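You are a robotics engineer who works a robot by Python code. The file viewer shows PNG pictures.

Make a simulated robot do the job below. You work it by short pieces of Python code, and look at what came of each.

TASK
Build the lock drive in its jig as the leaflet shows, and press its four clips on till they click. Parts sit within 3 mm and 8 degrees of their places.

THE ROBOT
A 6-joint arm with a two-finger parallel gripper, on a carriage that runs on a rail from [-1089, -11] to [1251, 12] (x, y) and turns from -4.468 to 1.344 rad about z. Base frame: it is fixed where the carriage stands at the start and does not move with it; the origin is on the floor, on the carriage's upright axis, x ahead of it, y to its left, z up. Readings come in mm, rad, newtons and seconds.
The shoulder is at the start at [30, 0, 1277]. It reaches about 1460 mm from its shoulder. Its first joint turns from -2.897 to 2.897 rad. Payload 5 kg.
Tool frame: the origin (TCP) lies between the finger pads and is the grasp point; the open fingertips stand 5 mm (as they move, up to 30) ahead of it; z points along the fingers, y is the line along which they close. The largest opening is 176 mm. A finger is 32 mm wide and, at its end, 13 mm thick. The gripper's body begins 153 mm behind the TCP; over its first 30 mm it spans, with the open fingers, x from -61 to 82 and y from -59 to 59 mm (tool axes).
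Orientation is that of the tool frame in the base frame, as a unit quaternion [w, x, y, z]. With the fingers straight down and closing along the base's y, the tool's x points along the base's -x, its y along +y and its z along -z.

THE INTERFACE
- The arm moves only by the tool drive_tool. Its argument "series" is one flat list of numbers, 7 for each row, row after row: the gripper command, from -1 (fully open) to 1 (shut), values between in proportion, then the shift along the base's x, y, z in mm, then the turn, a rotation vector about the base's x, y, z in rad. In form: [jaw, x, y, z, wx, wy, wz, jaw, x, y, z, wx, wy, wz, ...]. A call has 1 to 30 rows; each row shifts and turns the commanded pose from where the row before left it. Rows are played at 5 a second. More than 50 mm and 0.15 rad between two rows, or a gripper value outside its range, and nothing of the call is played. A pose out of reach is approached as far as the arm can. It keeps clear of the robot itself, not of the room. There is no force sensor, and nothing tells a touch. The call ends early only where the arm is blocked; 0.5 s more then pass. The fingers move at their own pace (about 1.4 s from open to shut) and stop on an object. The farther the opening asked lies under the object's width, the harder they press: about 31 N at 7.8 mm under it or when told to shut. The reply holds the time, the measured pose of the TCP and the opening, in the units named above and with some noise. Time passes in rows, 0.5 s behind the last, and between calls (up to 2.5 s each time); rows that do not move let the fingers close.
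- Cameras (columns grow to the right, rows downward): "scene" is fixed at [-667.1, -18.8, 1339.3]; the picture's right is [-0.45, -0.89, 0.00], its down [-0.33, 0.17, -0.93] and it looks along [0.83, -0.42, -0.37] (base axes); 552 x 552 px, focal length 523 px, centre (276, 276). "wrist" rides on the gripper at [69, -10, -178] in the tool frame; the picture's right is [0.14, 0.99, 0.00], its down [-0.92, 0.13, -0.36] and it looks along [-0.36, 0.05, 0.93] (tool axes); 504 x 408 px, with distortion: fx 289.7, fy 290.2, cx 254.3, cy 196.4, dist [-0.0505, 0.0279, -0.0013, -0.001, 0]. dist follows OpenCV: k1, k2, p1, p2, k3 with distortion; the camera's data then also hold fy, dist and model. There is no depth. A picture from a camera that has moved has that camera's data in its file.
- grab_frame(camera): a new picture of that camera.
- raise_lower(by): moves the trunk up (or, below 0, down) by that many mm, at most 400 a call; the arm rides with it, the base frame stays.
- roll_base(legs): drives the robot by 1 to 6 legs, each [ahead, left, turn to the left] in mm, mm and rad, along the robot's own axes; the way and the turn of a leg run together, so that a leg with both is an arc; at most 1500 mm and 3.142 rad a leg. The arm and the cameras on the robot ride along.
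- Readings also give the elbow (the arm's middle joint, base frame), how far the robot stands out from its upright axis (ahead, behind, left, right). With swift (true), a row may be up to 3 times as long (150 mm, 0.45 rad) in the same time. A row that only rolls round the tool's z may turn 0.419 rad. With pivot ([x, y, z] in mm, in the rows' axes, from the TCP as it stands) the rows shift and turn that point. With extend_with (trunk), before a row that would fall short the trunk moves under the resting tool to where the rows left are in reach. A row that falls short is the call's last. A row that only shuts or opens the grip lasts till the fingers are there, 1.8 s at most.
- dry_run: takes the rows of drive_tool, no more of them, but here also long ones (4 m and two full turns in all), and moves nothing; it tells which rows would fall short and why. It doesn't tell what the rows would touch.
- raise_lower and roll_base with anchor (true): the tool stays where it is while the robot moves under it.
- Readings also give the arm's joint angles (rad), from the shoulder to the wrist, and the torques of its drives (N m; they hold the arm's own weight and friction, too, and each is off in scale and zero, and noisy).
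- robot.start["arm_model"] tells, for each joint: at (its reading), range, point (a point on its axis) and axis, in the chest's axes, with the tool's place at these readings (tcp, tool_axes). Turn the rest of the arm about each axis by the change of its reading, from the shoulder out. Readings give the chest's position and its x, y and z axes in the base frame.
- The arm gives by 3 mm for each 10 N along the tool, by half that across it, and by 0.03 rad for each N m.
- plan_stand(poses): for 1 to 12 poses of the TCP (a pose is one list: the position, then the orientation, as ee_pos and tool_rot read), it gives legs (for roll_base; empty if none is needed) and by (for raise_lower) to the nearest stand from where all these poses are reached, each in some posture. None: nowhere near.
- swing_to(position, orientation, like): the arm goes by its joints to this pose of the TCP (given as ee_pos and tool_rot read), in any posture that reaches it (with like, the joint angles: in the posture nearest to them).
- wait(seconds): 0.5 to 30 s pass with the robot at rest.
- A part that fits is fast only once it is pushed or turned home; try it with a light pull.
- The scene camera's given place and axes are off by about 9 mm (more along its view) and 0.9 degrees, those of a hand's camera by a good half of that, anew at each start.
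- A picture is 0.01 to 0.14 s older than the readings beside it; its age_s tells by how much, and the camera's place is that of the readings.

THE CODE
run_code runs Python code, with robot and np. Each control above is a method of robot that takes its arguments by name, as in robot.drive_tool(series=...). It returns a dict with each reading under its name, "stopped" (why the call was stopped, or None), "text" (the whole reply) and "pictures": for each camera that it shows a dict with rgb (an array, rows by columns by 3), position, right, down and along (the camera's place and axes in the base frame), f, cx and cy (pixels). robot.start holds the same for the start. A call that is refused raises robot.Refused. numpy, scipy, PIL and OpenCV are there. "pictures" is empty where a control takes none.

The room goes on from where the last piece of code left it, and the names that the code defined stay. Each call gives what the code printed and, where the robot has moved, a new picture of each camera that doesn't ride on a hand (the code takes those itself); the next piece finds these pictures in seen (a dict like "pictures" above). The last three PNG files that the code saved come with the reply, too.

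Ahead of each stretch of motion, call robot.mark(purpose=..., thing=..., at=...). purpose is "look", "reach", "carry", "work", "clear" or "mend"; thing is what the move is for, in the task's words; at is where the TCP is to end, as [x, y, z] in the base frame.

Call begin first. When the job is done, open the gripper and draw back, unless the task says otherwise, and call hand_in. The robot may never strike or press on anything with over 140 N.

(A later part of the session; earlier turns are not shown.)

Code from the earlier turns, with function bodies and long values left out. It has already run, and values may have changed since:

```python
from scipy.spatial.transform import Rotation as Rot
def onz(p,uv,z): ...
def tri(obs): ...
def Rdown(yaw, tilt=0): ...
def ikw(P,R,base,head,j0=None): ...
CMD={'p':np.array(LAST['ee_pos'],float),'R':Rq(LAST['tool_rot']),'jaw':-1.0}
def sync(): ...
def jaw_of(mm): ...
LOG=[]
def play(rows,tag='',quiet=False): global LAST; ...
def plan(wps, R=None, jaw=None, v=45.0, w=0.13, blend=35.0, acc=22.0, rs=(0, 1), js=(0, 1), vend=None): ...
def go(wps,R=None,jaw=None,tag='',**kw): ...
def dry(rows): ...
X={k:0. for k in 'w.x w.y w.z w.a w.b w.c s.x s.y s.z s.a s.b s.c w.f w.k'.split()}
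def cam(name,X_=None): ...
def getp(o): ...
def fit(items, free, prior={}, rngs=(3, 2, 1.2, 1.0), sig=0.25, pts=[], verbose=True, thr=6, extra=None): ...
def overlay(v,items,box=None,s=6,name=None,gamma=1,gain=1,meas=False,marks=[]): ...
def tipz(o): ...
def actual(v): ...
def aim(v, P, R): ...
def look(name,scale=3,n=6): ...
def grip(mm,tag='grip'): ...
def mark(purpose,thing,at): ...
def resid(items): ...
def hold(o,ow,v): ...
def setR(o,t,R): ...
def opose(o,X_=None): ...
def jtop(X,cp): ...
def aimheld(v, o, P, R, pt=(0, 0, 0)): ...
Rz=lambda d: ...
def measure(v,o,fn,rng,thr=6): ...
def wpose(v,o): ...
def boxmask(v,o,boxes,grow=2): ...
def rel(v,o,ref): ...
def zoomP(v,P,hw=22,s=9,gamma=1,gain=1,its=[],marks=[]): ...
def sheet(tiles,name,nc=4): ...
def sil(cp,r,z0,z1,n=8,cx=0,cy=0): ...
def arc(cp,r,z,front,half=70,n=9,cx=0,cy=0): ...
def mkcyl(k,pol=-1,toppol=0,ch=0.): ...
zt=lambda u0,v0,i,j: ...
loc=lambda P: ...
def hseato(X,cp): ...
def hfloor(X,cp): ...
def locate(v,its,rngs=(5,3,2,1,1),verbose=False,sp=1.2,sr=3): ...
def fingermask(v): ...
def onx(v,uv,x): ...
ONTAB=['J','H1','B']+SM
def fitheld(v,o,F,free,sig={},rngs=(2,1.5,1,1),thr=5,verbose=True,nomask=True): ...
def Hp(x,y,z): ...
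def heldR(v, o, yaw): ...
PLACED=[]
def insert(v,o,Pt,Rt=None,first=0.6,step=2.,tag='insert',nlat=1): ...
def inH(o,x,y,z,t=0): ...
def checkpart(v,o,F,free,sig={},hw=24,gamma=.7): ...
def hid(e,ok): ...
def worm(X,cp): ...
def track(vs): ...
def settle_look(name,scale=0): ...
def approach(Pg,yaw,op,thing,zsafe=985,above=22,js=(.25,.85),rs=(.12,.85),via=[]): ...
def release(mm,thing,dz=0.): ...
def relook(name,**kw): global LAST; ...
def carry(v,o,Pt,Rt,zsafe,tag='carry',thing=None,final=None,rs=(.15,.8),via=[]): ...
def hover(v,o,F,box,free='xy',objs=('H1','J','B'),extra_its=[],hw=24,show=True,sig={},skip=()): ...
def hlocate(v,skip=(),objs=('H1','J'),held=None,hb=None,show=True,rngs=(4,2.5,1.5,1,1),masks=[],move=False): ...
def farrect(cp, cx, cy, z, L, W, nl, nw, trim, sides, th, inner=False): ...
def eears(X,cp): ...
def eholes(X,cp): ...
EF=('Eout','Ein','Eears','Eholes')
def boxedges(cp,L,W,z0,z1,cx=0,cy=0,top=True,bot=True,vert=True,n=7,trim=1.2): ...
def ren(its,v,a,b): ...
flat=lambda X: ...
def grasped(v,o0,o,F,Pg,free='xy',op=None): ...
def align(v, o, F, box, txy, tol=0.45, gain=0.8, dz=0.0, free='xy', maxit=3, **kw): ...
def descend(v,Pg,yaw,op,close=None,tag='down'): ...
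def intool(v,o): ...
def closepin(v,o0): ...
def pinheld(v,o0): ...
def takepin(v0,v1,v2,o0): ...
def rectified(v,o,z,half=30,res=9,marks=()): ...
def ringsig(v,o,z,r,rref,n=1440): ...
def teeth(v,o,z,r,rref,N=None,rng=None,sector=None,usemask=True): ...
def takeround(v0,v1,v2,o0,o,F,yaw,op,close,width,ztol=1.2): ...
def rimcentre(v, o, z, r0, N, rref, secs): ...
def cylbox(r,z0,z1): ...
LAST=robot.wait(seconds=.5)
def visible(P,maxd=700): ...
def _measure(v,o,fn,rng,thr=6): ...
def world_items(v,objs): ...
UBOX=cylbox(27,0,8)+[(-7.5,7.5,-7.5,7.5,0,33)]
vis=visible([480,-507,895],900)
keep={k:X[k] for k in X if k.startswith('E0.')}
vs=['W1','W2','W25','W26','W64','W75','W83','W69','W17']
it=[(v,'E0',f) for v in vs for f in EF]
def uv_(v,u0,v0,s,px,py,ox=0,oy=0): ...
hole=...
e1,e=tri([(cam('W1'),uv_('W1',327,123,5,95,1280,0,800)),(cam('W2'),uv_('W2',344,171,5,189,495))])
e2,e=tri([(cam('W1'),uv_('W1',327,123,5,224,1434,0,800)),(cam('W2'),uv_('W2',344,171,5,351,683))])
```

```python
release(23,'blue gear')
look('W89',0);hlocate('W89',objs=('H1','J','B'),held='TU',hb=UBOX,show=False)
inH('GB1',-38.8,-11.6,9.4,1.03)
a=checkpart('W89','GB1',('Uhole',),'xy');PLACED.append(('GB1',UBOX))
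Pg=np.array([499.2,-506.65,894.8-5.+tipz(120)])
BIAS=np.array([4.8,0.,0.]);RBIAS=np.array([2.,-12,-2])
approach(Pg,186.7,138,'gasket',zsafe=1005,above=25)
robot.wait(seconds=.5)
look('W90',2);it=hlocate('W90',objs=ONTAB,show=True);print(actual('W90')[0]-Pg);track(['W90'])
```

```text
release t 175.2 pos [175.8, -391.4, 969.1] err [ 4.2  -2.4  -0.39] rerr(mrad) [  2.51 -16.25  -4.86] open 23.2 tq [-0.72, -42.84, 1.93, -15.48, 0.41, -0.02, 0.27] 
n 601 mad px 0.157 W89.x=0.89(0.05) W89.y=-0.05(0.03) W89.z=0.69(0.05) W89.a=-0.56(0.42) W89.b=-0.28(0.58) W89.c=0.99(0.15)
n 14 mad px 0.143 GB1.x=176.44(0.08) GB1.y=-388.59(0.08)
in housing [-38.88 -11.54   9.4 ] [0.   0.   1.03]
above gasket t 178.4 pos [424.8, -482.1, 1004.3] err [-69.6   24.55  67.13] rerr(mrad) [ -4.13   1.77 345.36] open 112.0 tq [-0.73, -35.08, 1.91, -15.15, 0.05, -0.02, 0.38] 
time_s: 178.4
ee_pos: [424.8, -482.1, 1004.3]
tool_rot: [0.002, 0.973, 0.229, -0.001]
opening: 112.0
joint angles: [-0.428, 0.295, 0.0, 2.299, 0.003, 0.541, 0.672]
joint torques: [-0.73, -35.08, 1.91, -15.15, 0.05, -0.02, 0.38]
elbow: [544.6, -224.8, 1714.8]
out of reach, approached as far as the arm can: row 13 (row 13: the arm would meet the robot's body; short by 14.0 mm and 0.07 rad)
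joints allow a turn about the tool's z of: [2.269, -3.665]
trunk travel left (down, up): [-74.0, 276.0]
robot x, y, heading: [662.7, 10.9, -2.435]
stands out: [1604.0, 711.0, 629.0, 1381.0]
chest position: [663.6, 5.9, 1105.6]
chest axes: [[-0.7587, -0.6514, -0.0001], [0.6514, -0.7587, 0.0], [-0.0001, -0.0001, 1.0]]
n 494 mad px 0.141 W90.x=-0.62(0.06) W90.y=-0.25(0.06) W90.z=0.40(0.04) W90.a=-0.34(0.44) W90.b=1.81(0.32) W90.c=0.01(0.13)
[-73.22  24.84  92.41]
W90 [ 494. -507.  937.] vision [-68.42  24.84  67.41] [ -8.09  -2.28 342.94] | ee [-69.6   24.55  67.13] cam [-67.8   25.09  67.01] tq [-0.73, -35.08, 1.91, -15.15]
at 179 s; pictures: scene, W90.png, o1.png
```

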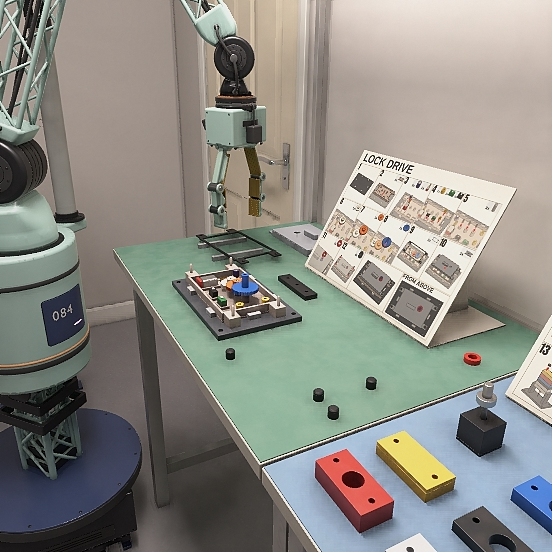

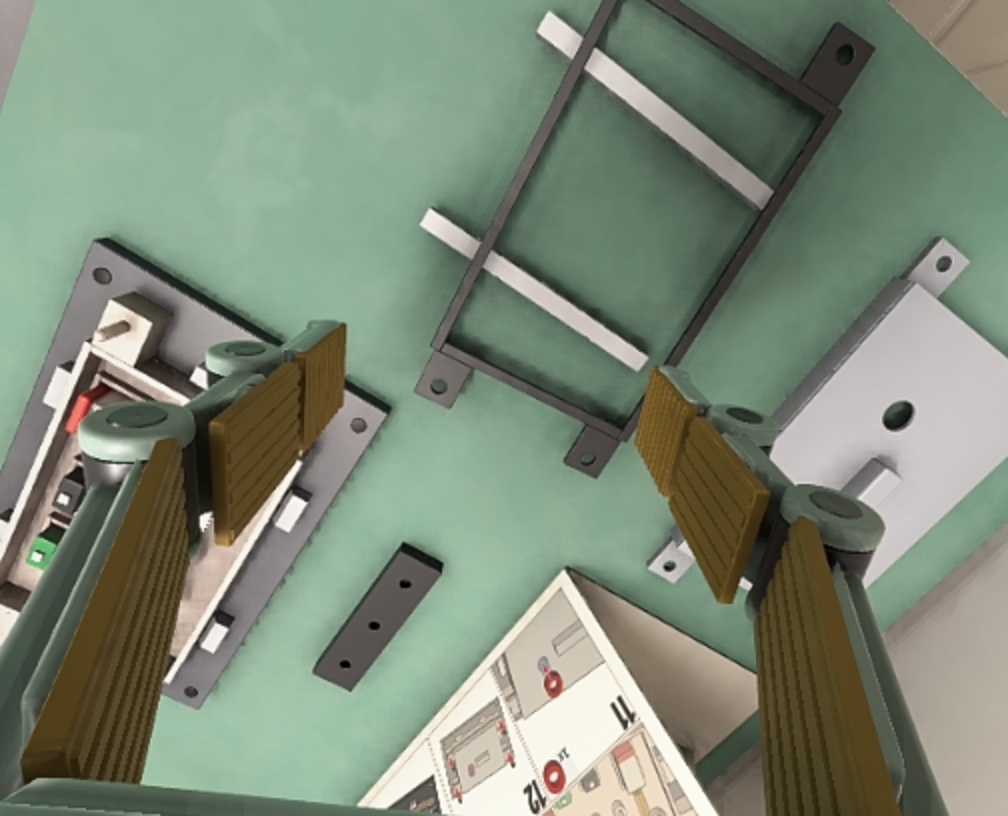

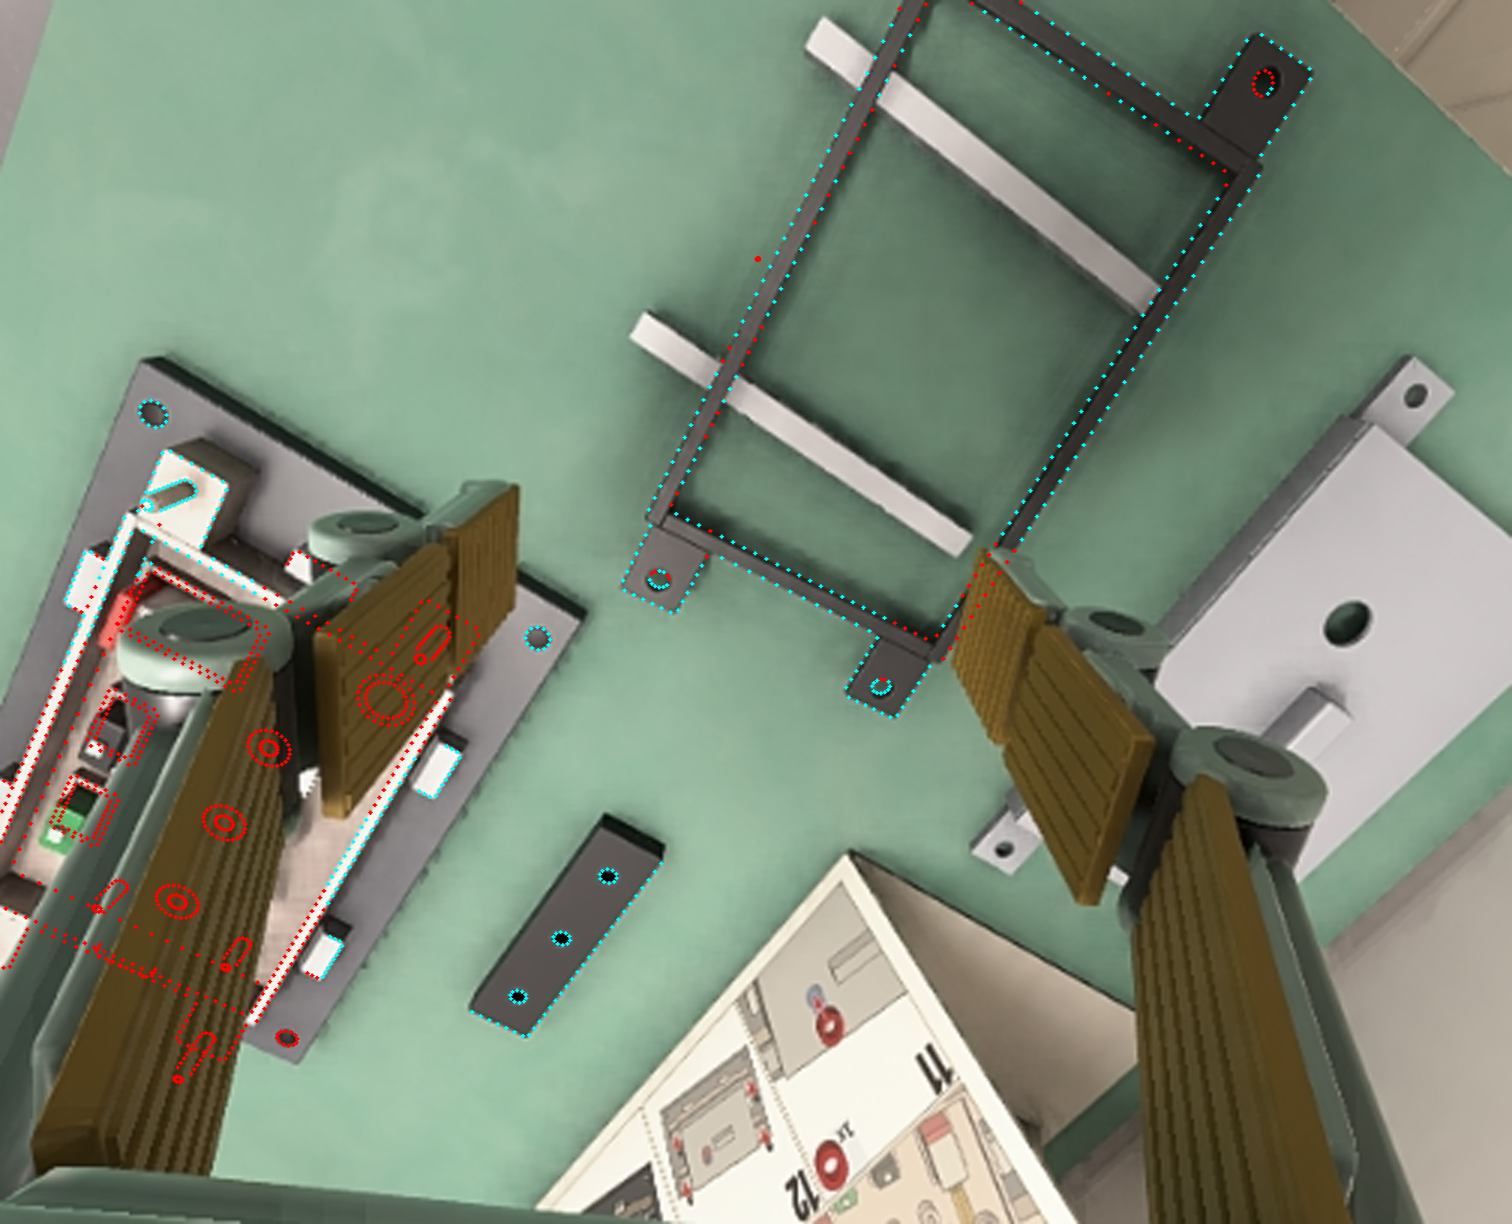

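```python
def quat(R): q=R.as_quat();return [q[3],q[0],q[1],q[2]]
def pose(P,yaw): return [float(x) for x in list(P)+quat(Rdown(yaw))]
print(LAST.keys())
sync();print(CMD)
def dryto(P,yaw):
    dry([[CMD['jaw'],*(np.array(P,float)-CMD['p']),*(Rdown(yaw)*CMD['R'].inv()).as_rotvec()]])
dryto([499,-507,912],186.7)
dryto([499,-507,1000],186.7)
dryto([472,-705,930],181)
Ps=[pose([499,-507,912],186.7),pose([499,-507,990],186.7),pose([215,-377,935],180.7),pose([472,-705,930],181),pose([215,-377,965],360.7)]
print(robot.plan_stand(poses=Ps))
```

```text
dict_keys(['stopped', 'text', 'time_s', 'ee_pos', 'tool_rot', 'opening', 'joint angles', 'joint torques', 'elbow', 'out of reach, approached as far as the arm can', "joints allow a turn about the tool's z of", 'trunk travel left (down, up)', 'robot x, y, heading', 'stands out', 'chest position', 'chest axes', 'pictures'])
{'p': array([ 424.8, -482.1, 1004.3]), 'R': Rotation.from_matrix(array([[ 0.9 ,  0.45, -0.  ],
                            [ 0.45, -0.9 , -0.  ],
                            [-0.  ,  0.  , -1.  ]])), 'jaw': np.float64(-0.568181818181818)}
every row is in reach
would fall short: row 1 (row 1: the arm would meet the robot's body; short by 78.0 mm and 0.349 rad; the last pose is in reach with the trunk moved by 50.0 mm; with extend_with the robot looks for a place from which the rows are in reach)
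every row is in reach
{'stopped': None, 'text': 'legs: [[-32.6, 27.2, 0.0]]\nby: 0.0', 'legs': [[-32.6, 27.2, 0.0]], 'by': 0.0, 'pictures': {}}
at 179 s; pictures: scene
```

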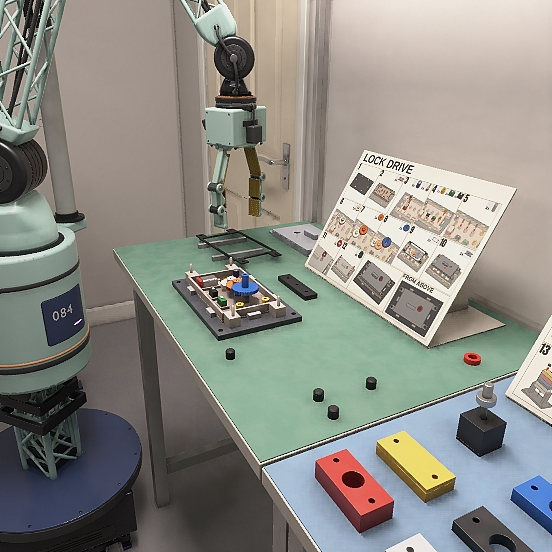

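```python
def ok(P,yaw):
    t=robot.dry_run(series=[float(x) for x in [CMD['jaw'],*(np.array(P,float)-CMD['p']),*(Rdown(yaw)*CMD['R'].inv()).as_rotvec()]])['text']
    return t.startswith('every')
for xy in [(499,-507),(455,-487),(410,-466),(360,-443),(290,-411),(215,-377),(328,-329),(328,-421),(472,-705),(400,-590)]:
    print(xy,round(np.hypot(xy[0]-663,xy[1]-10)),[z for z in range(930,1061,10) if ok([*xy,z],186)])
```

```text
(499, -507) 542 [930, 940]
(455, -487) 539 [930, 940, 950, 960, 970]
(410, -466) 539 [930, 940, 950, 960, 970, 980, 990, 1000, 1010]
(360, -443) 545 [930, 940, 950, 960, 970, 980, 990, 1000, 1010, 1020, 1030, 1040, 1050]
(290, -411) 562 [930, 940, 950, 960, 970, 980, 990, 1000, 1010, 1020, 1030, 1040, 1050, 1060]
(215, -377) 592 [930, 940, 950, 960, 970, 980, 990, 1000, 1010, 1020, 1030, 1040, 1050, 1060]
(328, -329) 477 [930, 940, 950, 960, 970, 980, 990, 1000, 1010, 1020, 1030, 1040, 1050]
(328, -421) 546 [930, 940, 950, 960, 970, 980, 990, 1000, 1010, 1020, 1030, 1040, 1050, 1060]
(472, -705) 740 [930, 940, 950, 960, 970, 980, 990, 1000, 1010, 1020, 1030]
(400, -590) 655 [930, 940, 950, 960, 970, 980, 990, 1000, 1010, 1020, 1030, 1040, 1050, 1060]
at 179 s; pictures: scene
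```

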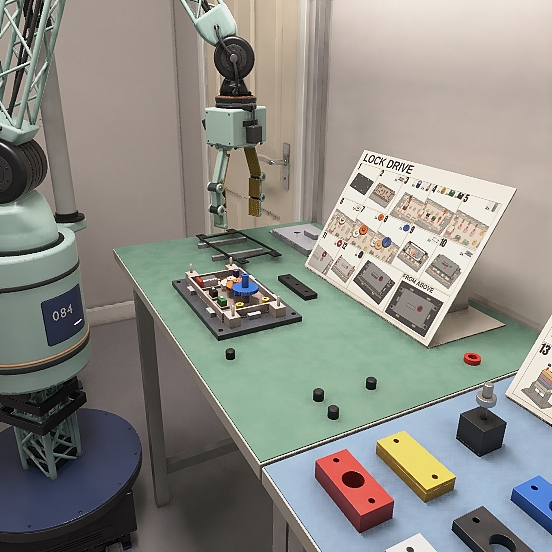

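```python
for cz in [1106,1176]:
    print(cz)
    for P,y in [([499,-507,912],186),([499,-507,990],186),([328,-329,945],180),([328,-329,990],180),([-163,-646,910],270),([-163,-646,1000],270),([472,-705,930],180),([215,-377,990],360)]:
        print(P,ikw(P,Rdown(y),(663.6,6,cz),-2.435))
```

```text
1106
[499, -507, 912] (array([-0.58,  0.44,  0.  ,  2.37,  0.  ,  0.33,  1.19]), np.float64(2.1577250891902235e-13))
[499, -507, 990] (array([-0.58,  0.31,  0.  ,  2.31,  0.  ,  0.51,  1.19]), np.float64(2.2858549446967723e-12))
[328, -329, 945] (array([-0.08,  0.32,  0.  ,  2.49,  0.  ,  0.33,  0.79]), np.float64(3.2051919733675234e-13))
[328, -329, 990] (array([-0.08,  0.24,  0.  ,  2.45,  0.  ,  0.45,  0.79]), np.float64(3.315501781222889e-13))
[-163, -646, 910] (array([ 0.04,  1.03,  0.  ,  0.99,  0.  ,  1.13, -0.9 ]), np.float64(2.1224654205271137e-13))
[-163, -646, 1000] (array([ 0.04,  0.97,  0.  ,  0.91,  0.  ,  1.26, -0.9 ]), np.float64(7.201954807729183e-13))
[472, -705, 930] (array([-0.62,  0.59,  0.  ,  1.92,  0.  ,  0.62,  1.33]), np.float64(6.886180553070922e-13))
[215, -377, 990] (array([-0.  ,  0.36,  0.  ,  2.22,  0.  ,  0.56, -2.43]), np.float64(3.106444686836189e-13))
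1176
[499, -507, 912] (array([-0.58,  0.57,  0.  ,  2.4 ,  0.  ,  0.18,  1.19]), np.float64(2.6177710833255065e-13))
[499, -507, 990] (array([-0.58,  0.43,  0.  ,  2.36,  0.  ,  0.35,  1.19]), np.float64(3.0348422231893785e-13))
[328, -329, 945] (array([-0.08,  0.46,  0.  ,  2.53,  0.  ,  0.15,  0.79]), np.float64(2.3623988090784817e-13))
[328, -329, 990] (array([-0.08,  0.37,  0.  ,  2.51,  0.  ,  0.27,  0.79]), np.float64(4.991215004224021e-13))
[-163, -646, 910] (array([ 0.04,  1.08,  0.  ,  1.02,  0.  ,  1.04, -0.9 ]), np.float64(4.652066516310511e-13))
[-163, -646, 1000] (array([ 0.04,  1.01,  0.  ,  0.98,  0.  ,  1.15, -0.9 ]), np.float64(1.5126596037800298e-13))
[472, -705, 930] (array([-0.62,  0.68,  0.  ,  1.95,  0.  ,  0.51,  1.33]), np.float64(4.844110191245591e-13))
[215, -377, 990] (array([-0.  ,  0.46,  0.  ,  2.27,  0.  ,  0.41, -2.43]), np.float64(3.390320845614012e-12))
at 179 s; pictures: none, as the robot has not moved
```

```python
_play0=play
def play(rows,tag='',quiet=False):
    rows=np.array(rows,float).reshape(-1,7)
    t=robot.dry_run(series=[float(x) for x in rows[:30].ravel()])['text']
    assert t.startswith('every'),t
    r=_play0(rows,tag,quiet)
    if 'out of reach' in r['text']: sync();raise RuntimeError('short')
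    return r
import sys
print(play.__globals__ is go.__globals__)
BIAS=np.array([4.,1.,0.]);RBIAS=np.array([2.,-12,-2])
CMD['R']=Rot.from_rotvec(RBIAS/1000).inv()*CMD['R']*Rot.identity() if False else CMD['R']
print(LOG[-1][1], LAST['ee_pos'])
Pp=Pg+[0,0,20]-BIAS
rows=plan([[Pp[0]-12,Pp[1]+4,Pp[2]+10],Pp],Rdown(186.7),jaw_of(138),v=30,acc=12,blend=12,js=(0,.6),rs=(0,.9))
dry(rows);print(np.cumsum(rows[:,1:4],0)+CMD['p'])
```

```text
True
[ 494.4  -506.65  937.17] [424.8, -482.1, 1004.3]
every row is in reach
[[ 429.21 -483.73  999.61]
 [ 440.97 -488.07  987.1 ]
 [ 459.35 -494.85  967.55]
 [ 477.73 -501.63  948.01]
 [ 490.26 -506.    936.29]
 [ 495.2  -507.65  932.17]]
at 179 s; pictures: scene
```

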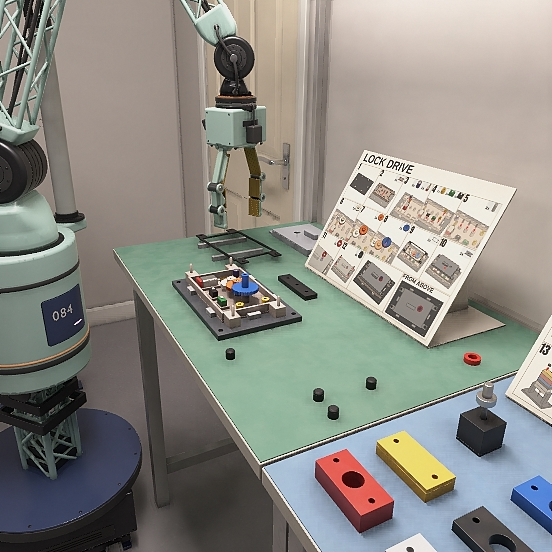

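```python
BIAS=np.zeros(3);RBIAS=np.zeros(3)
Pp=Pg+[-1,0,20]
mark('reach','gasket',Pg)
go([[Pp[0]-12,Pp[1]+4,Pp[2]+10],Pp],Rdown(186.7),jaw_of(138),'above gasket',v=30,acc=12,blend=12,js=(0,.6),rs=(0,.9))
robot.wait(seconds=.5)
look('W91',2);it=hlocate('W91',objs=ONTAB,show=True);print(actual('W91')[0]-Pg);track(['W91'])
```

```text
above gasket t 180.5 pos [498.6, -505.9, 932.1] err [ 0.4   0.75 -0.07] rerr(mrad) [-4.35  5.76 -0.84] open 137.8 tq [-0.7, -37.51, 2.12, -11.83, 0.21, -0.13, 0.44] 
n 394 mad px 0.169 W91.x=0.24(0.04) W91.y=-0.37(0.04) W91.z=0.26(0.06) W91.a=0.08(0.64) W91.b=0.62(0.49) W91.c=-1.61(0.17)
[ 0.59  1.2  19.93]
W91 [ 498. -507.  932.] vision [ 1.59  1.2  -0.07] [-7.27  2.21 -1.47] | ee [ 0.4   0.75 -0.07] cam [ 1.35  1.57 -0.33] tq [-0.7, -37.51, 2.12, -11.83]
at 181 s; pictures: scene, W91.png, o1.png
```

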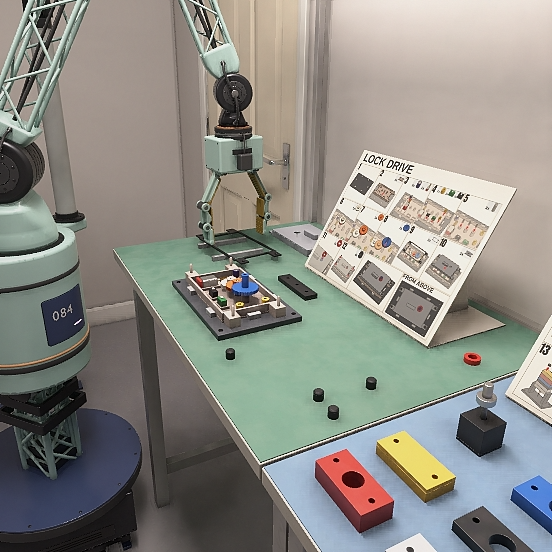

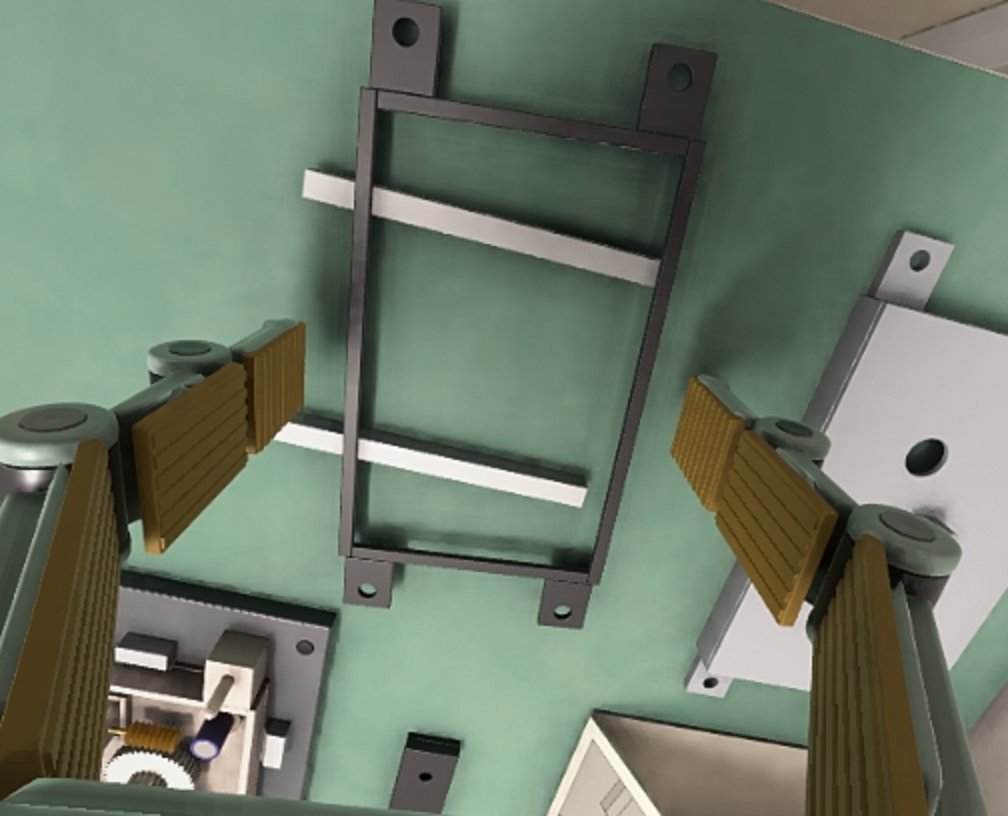

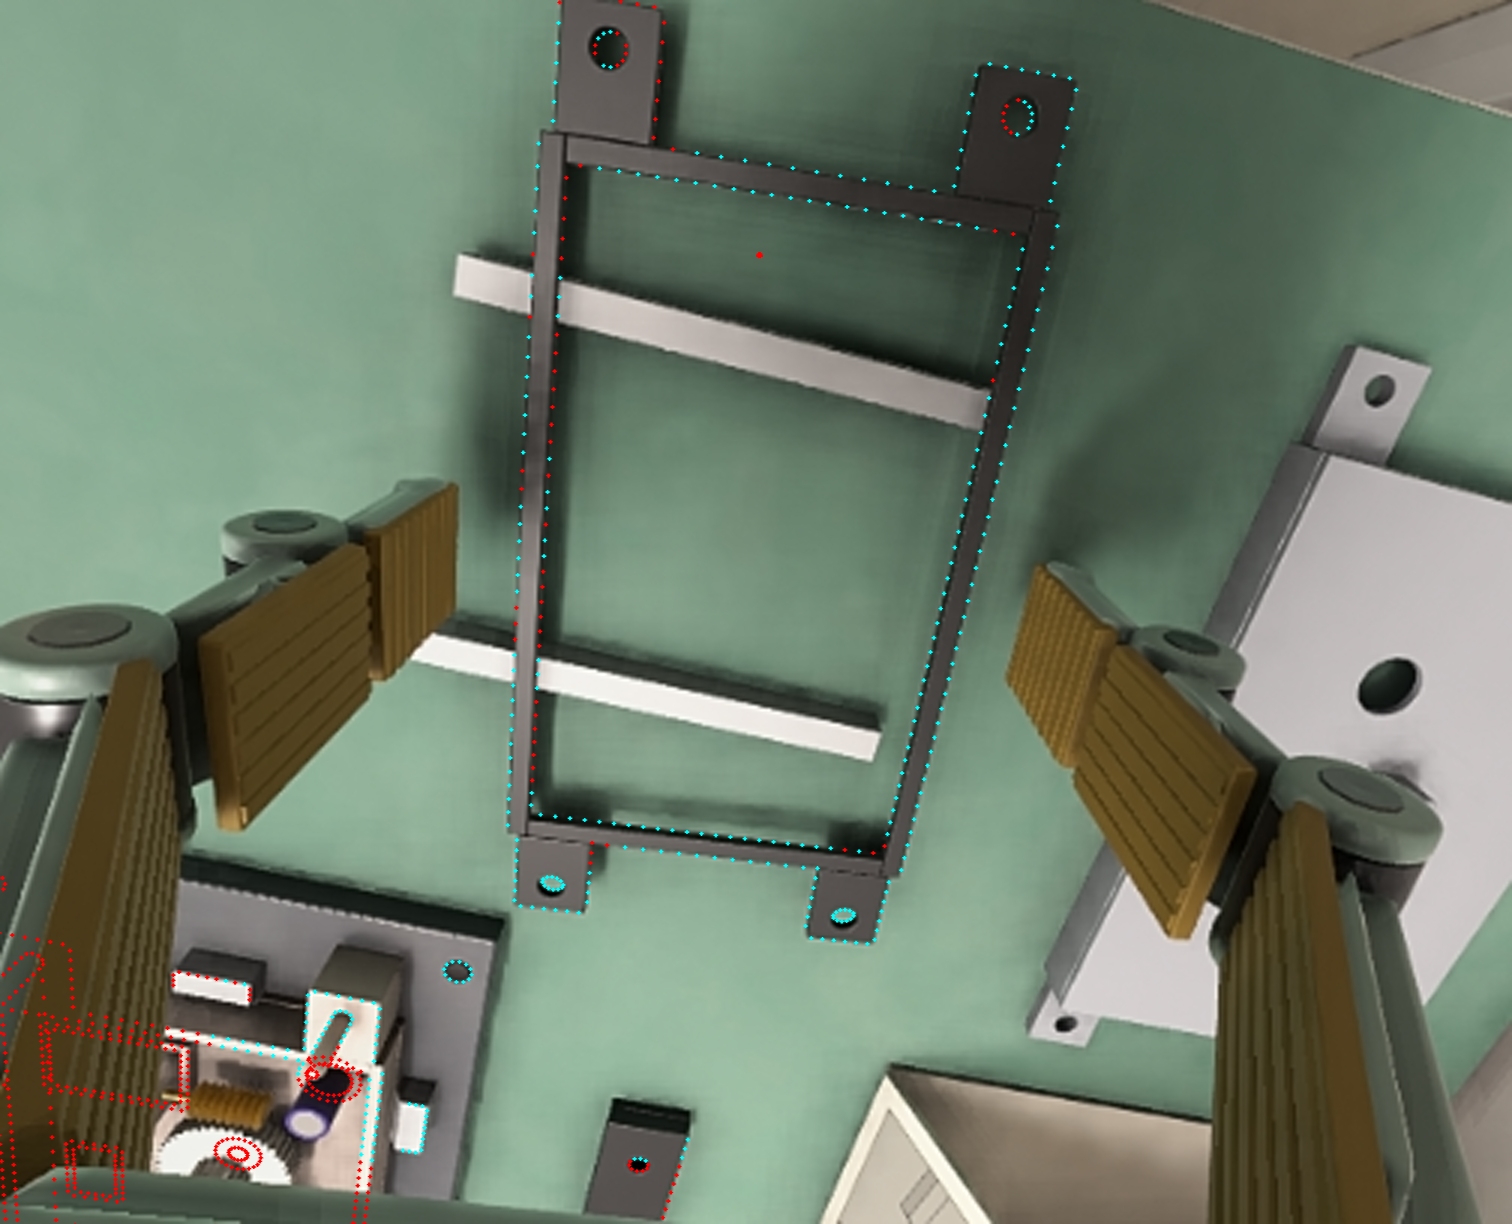

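```python
Pg=np.array([499.2,-506.65,894.8-5.2+tipz(120)])+Rz(6.7).apply([6,0,0])
P,R=aim('W91',Pg,Rdown(186.7));print(P-CMD['p'],(R*CMD['R'].inv()).as_rotvec()*1000)
mark('reach','gasket',Pg)
go([P+[0,0,8],P],R,jaw_of(130),'down',v=12,acc=6,rs=(0,.6),js=(0,1),blend=6)
look('W92',2);it=hlocate('W92',objs=ONTAB,show=False);print(actual('W92')[0]-Pg,(actual('W92')[1]*Rdown(186.7).inv()).as_rotvec()*1000);track(['W92'])
```

```text
[  5.37  -0.5  -20.13] [ 7.27 -2.21  1.47]
down t 182.0 pos [502.7, -506.6, 912.8] err [-0.87  0.55  0.76] rerr(mrad) [-3.16  0.45 -0.31] open 131.0 tq [-0.46, -39.65, 1.6, -11.37, 0.42, 0.06, 0.24] 
n 343 mad px 0.167 W92.x=-0.27(0.04) W92.y=-0.47(0.03) W92.z=-0.08(0.06) W92.a=-0.98(0.69) W92.b=1.62(0.54) W92.c=0.65(0.19)
[-1.36  0.5   0.86] [ 0.85 -0.54 -1.8 ]
W92 [ 504. -507.  912.] vision [0.22 1.69 0.79] [-6.42  1.68 -3.27] | ee [-0.87  0.55  0.76] cam [0.5  2.17 0.88] tq [-0.46, -39.65, 1.6, -11.37]
at 182 s; pictures: scene, W92.png
```

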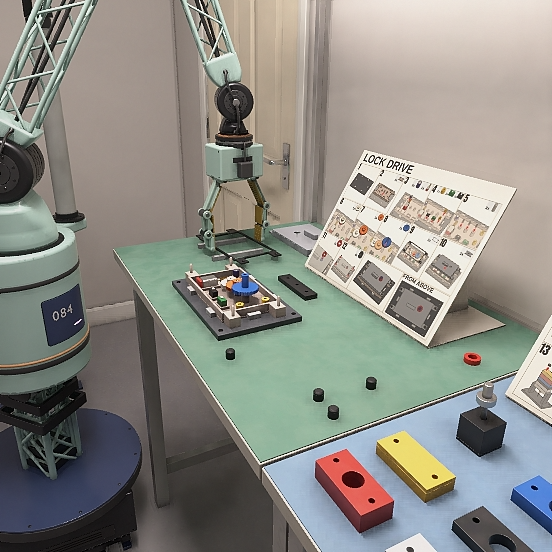

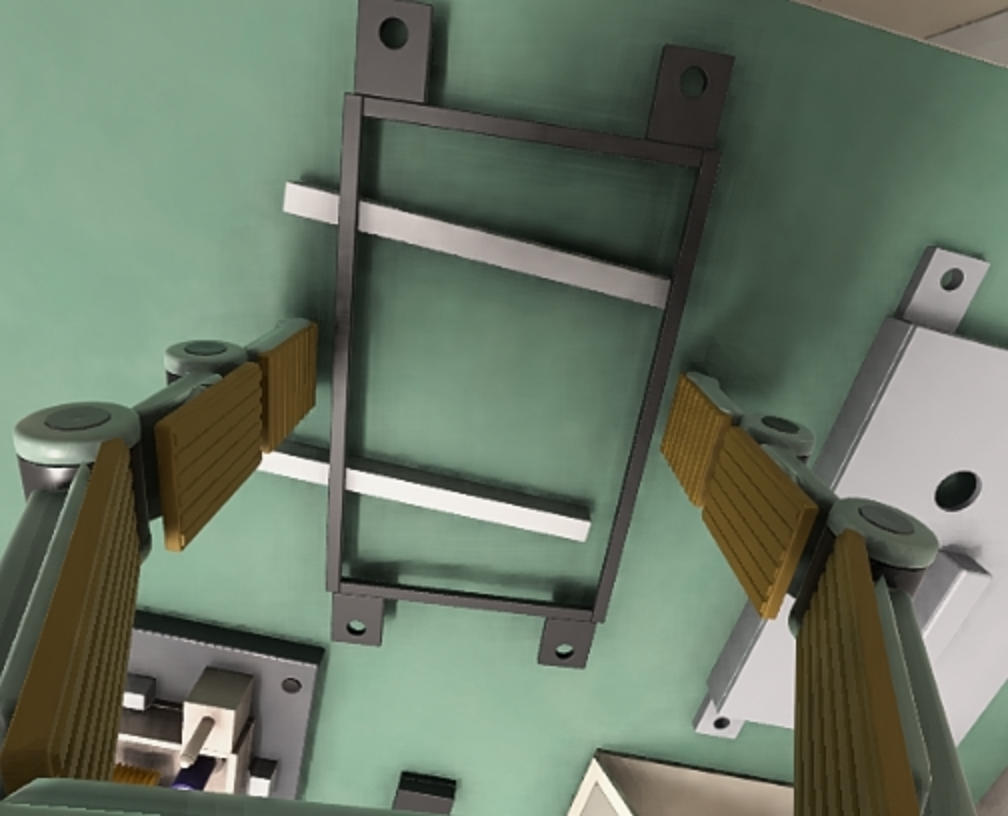

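```python
print(intool('W92','E0'))
play([[jaw_of(125),.1,-.7,-.7,0,0,0],[jaw_of(122),0,0,0,0,0,0],[jaw_of(114),0,0,0,0,0,0]],'grip')
look('W93',2);ONTAB.remove('E0');it=hlocate('W93',objs=ONTAB+['E0'],show=False);print(actual('W93')[0]-Pg)
hold('TE','E0','W93');print(getp('TE'))
it=[('W93','TE',f) for f in EF]
pr={'TE.'+k:(X['TE.'+k],2) for k in 'xyzabt'}
sd=fit(it,list(pr),pr,rngs=(2,1.5,1,1))
```

```text
[-4.76  0.65 17.91]
grip t 183.3 pos [501.7, -507.1, 910.3] err [-1.97  0.75 -1.04] rerr(mrad) [-3.16  0.45 -0.31] open 120.3 tq [-0.8, -39.33, 1.63, -11.49, 0.15, 0.16, 0.51] 
n 304 mad px 0.176 W93.x=0.67(0.04) W93.y=0.53(0.03) W93.z=-1.33(0.06) W93.a=-0.71(0.79) W93.b=1.61(0.58) W93.c=0.76(0.20)
[-2.05 -0.29  0.24]
{'x': np.float64(-4.04), 'y': np.float64(-0.05), 'z': np.float64(17.27), 'a': np.float64(-0.07), 'b': np.float64(0.19), 't': np.float64(0.12)}
n 265 mad px 0.179 TE.x=-4.07(0.04) TE.y=-0.03(0.03) TE.z=17.25(0.06) TE.a=-0.05(0.07) TE.b=0.16(0.04) TE.t=0.13(0.01)
at 183 s; pictures: scene, W93.png
```

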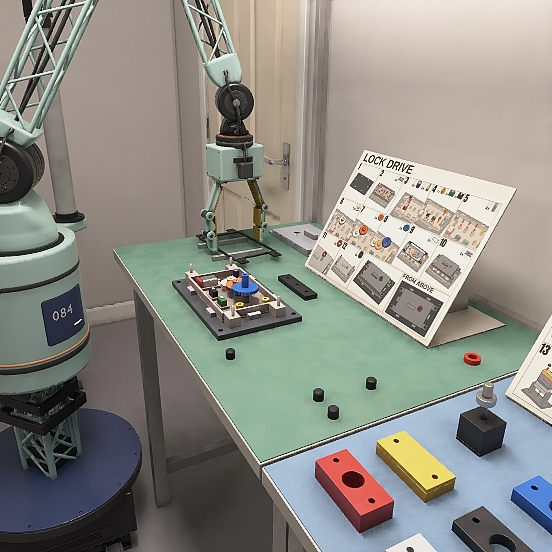

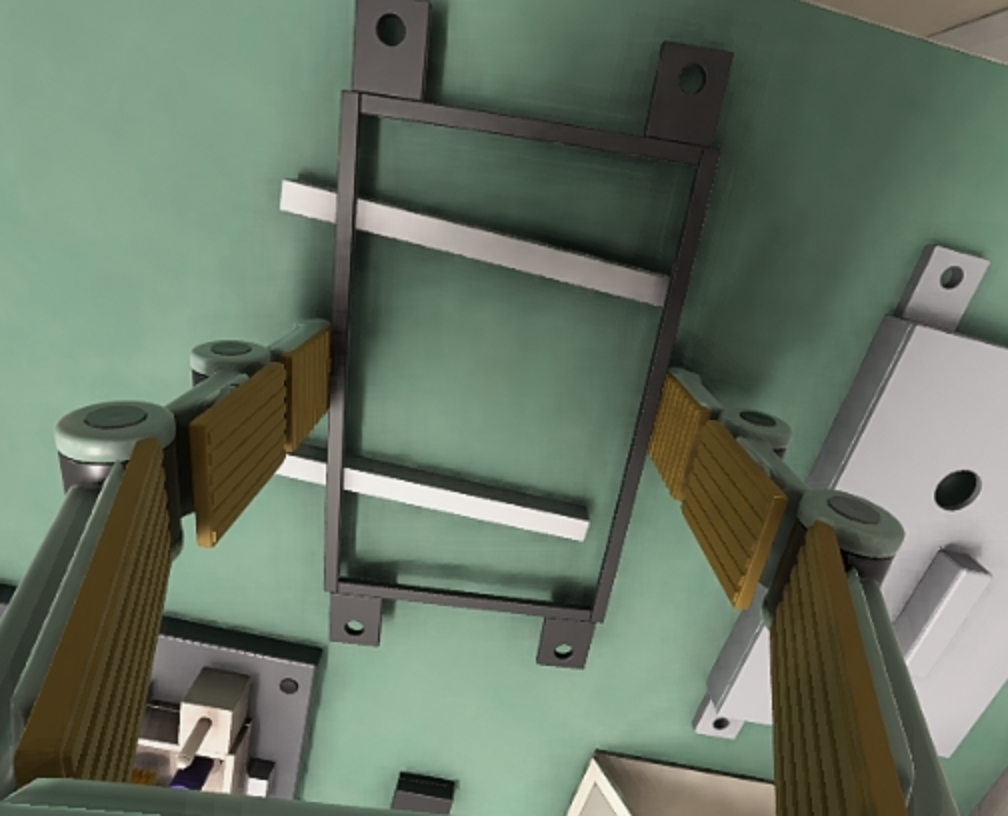

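```python
BIAS=np.array([.5,1.,.3]);RBIAS=np.array([-4.,0,-3])
def cmdfor(o,Pt,Rt):
    t,Ro=opose(o);Rtool=Rt.as_matrix()@Ro.T
    return np.array(Pt,float)-Rtool@t-BIAS,Rot.from_rotvec(RBIAS/1000).inv()*Rot.from_matrix(Rtool)
P,R=cmdfor('TE',Hp(0,0,28),Rz(X['H1.t']));p0=CMD['p'].copy()
rows=plan([p0+[0,0,22],[400,-497,990],[P[0],P[1],990],P],R,None,blend=22,v=36,acc=12,rs=(.12,.7))
dry(rows);print((np.cumsum(rows[:,1:4],0)+CMD['p']).round())
mark('carry','gasket',P-[0,0,21])
play(rows,'carry');robot.wait(seconds=.5)
EBOX=[(-95,95,54,60,-3,0),(-95,95,-60,-54,-3,0),(89,95,-60,60,-3,0),(-95,-89,-60,60,-3,0)]+[(min(a*95,a*122),max(a*95,a*122),min(b*35,b*57),max(b*35,b*57),-3,0) for a in(-1,1) for b in(-1,1)]
def hoverE(v,show=True):
    look(v,0)
    it=[(v,'TE',f) for f in EF];pr={'TE.'+k:(X['TE.'+k],s) for k,s in zip('xyzabt',(.3,.3,.3,.2,.3,.1))}
    fit(it,list(pr),pr,rngs=(1,1))
    it2=hlocate(v,held='TE',hb=EBOX,objs=('H1','J','B','L1','GB1')[:4],show=False);print('in housing',*rel(v,'TE','H1'));track([v])
    if show: overlay(v,it+it2,box=(0,504,0,408),s=3,name='o1.png')
hoverE('W94')
```

```text
every row is in reach
[[ 504. -508.  918.]
 [ 498. -507.  935.]
 [ 473. -505.  950.]
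 [ 444. -502.  966.]
 [ 414. -498.  982.]
 [ 384. -486.  990.]
 [ 355. -468.  990.]
 [ 327. -449.  990.]
 [ 299. -430.  990.]
 [ 270. -412.  990.]
 [ 242. -393.  990.]
 [ 221. -379.  981.]
 [ 219. -378.  963.]
 [ 219. -378.  956.]]
carry t 186.6 pos [218.4, -377.8, 954.0] err [-0.31 -0.19 -2.09] rerr(mrad) [-6.88  2.83 -0.37] open 120.3 tq [-0.93, -40.08, 1.99, -14.53, 0.47, 0.11, 0.29] 
n 307 mad px 0.199 TE.x=-4.04(0.03) TE.y=-0.07(0.02) TE.z=17.20(0.04) TE.a=-0.11(0.06) TE.b=0.15(0.03) TE.t=0.14(0.01)
n 414 mad px 0.175 W94.x=0.34(0.05) W94.y=1.07(0.04) W94.z=0.01(0.05) W94.a=2.17(0.47) W94.b=-0.60(0.50) W94.c=0.26(0.17)
in housing [-0.64  0.14 27.36] [-0.17 -0.01  0.1 ]
W94 [ 219. -378.  956.] vision [-0.17  1.14 -0.39] [-5.94  0.07 -1.3 ] | ee [-0.31 -0.19 -2.09] cam [-0.51  0.07 -0.4 ] tq [-0.93, -40.08, 1.99, -14.53]
at 187 s; pictures: scene, o1.png
```

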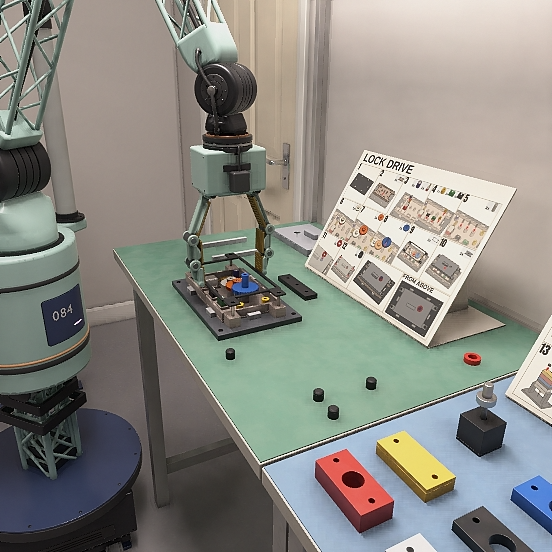

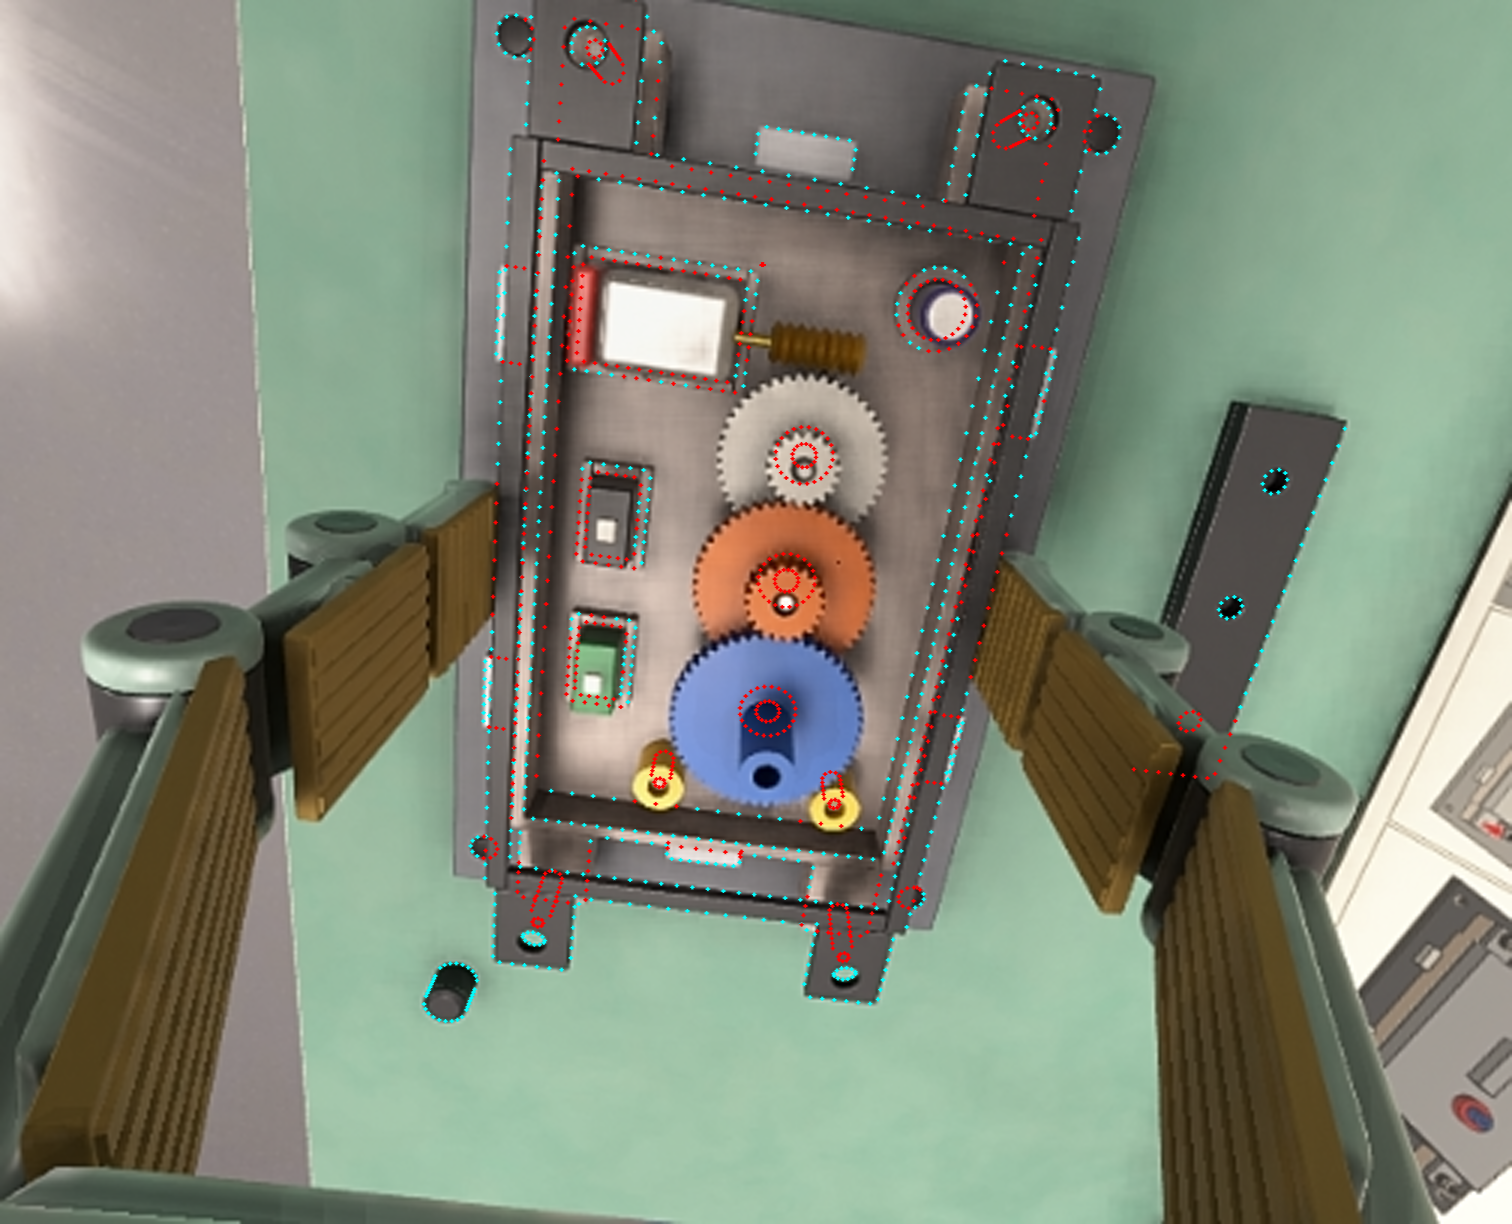

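```python
r=insert('W94','TE',Hp(-.1,0,16),Rz(X['H1.t']),step=2.4)
hoverE('W95')
```

```text
shift [  0.55  -0.2  -11.36] turn [ 2.97  0.23 -1.8 ]
insert t 188.7 pos [219.3, -377.5, 943.8] err [ 0.04  0.3  -0.92] rerr(mrad) [-9.84  0.6   1.43] open 120.3 tq [-0.46, -40.38, 1.6, -13.44, 0.42, 0.03, 0.32] 
n 294 mad px 0.193 TE.x=-4.04(0.03) TE.y=-0.05(0.03) TE.z=17.12(0.05) TE.a=-0.08(0.07) TE.b=0.14(0.03) TE.t=0.14(0.01)
n 361 mad px 0.193 W95.x=-0.27(0.04) W95.y=-0.07(0.04) W95.z=0.16(0.05) W95.a=1.11(0.48) W95.b=-0.74(0.49) W95.c=1.02(0.17)
in housing [ 0.46 -0.17 17.5 ] [-0.08 -0.    0.11]
W95 [ 219. -378.  945.] vision [0.39 1.03 1.03] [-7.78  0.09  0.59] | ee [ 0.04  0.3  -0.92] cam [0.66 1.1  0.86] tq [-0.46, -40.38, 1.6, -13.44]
at 189 s; pictures: scene, o1.png
```

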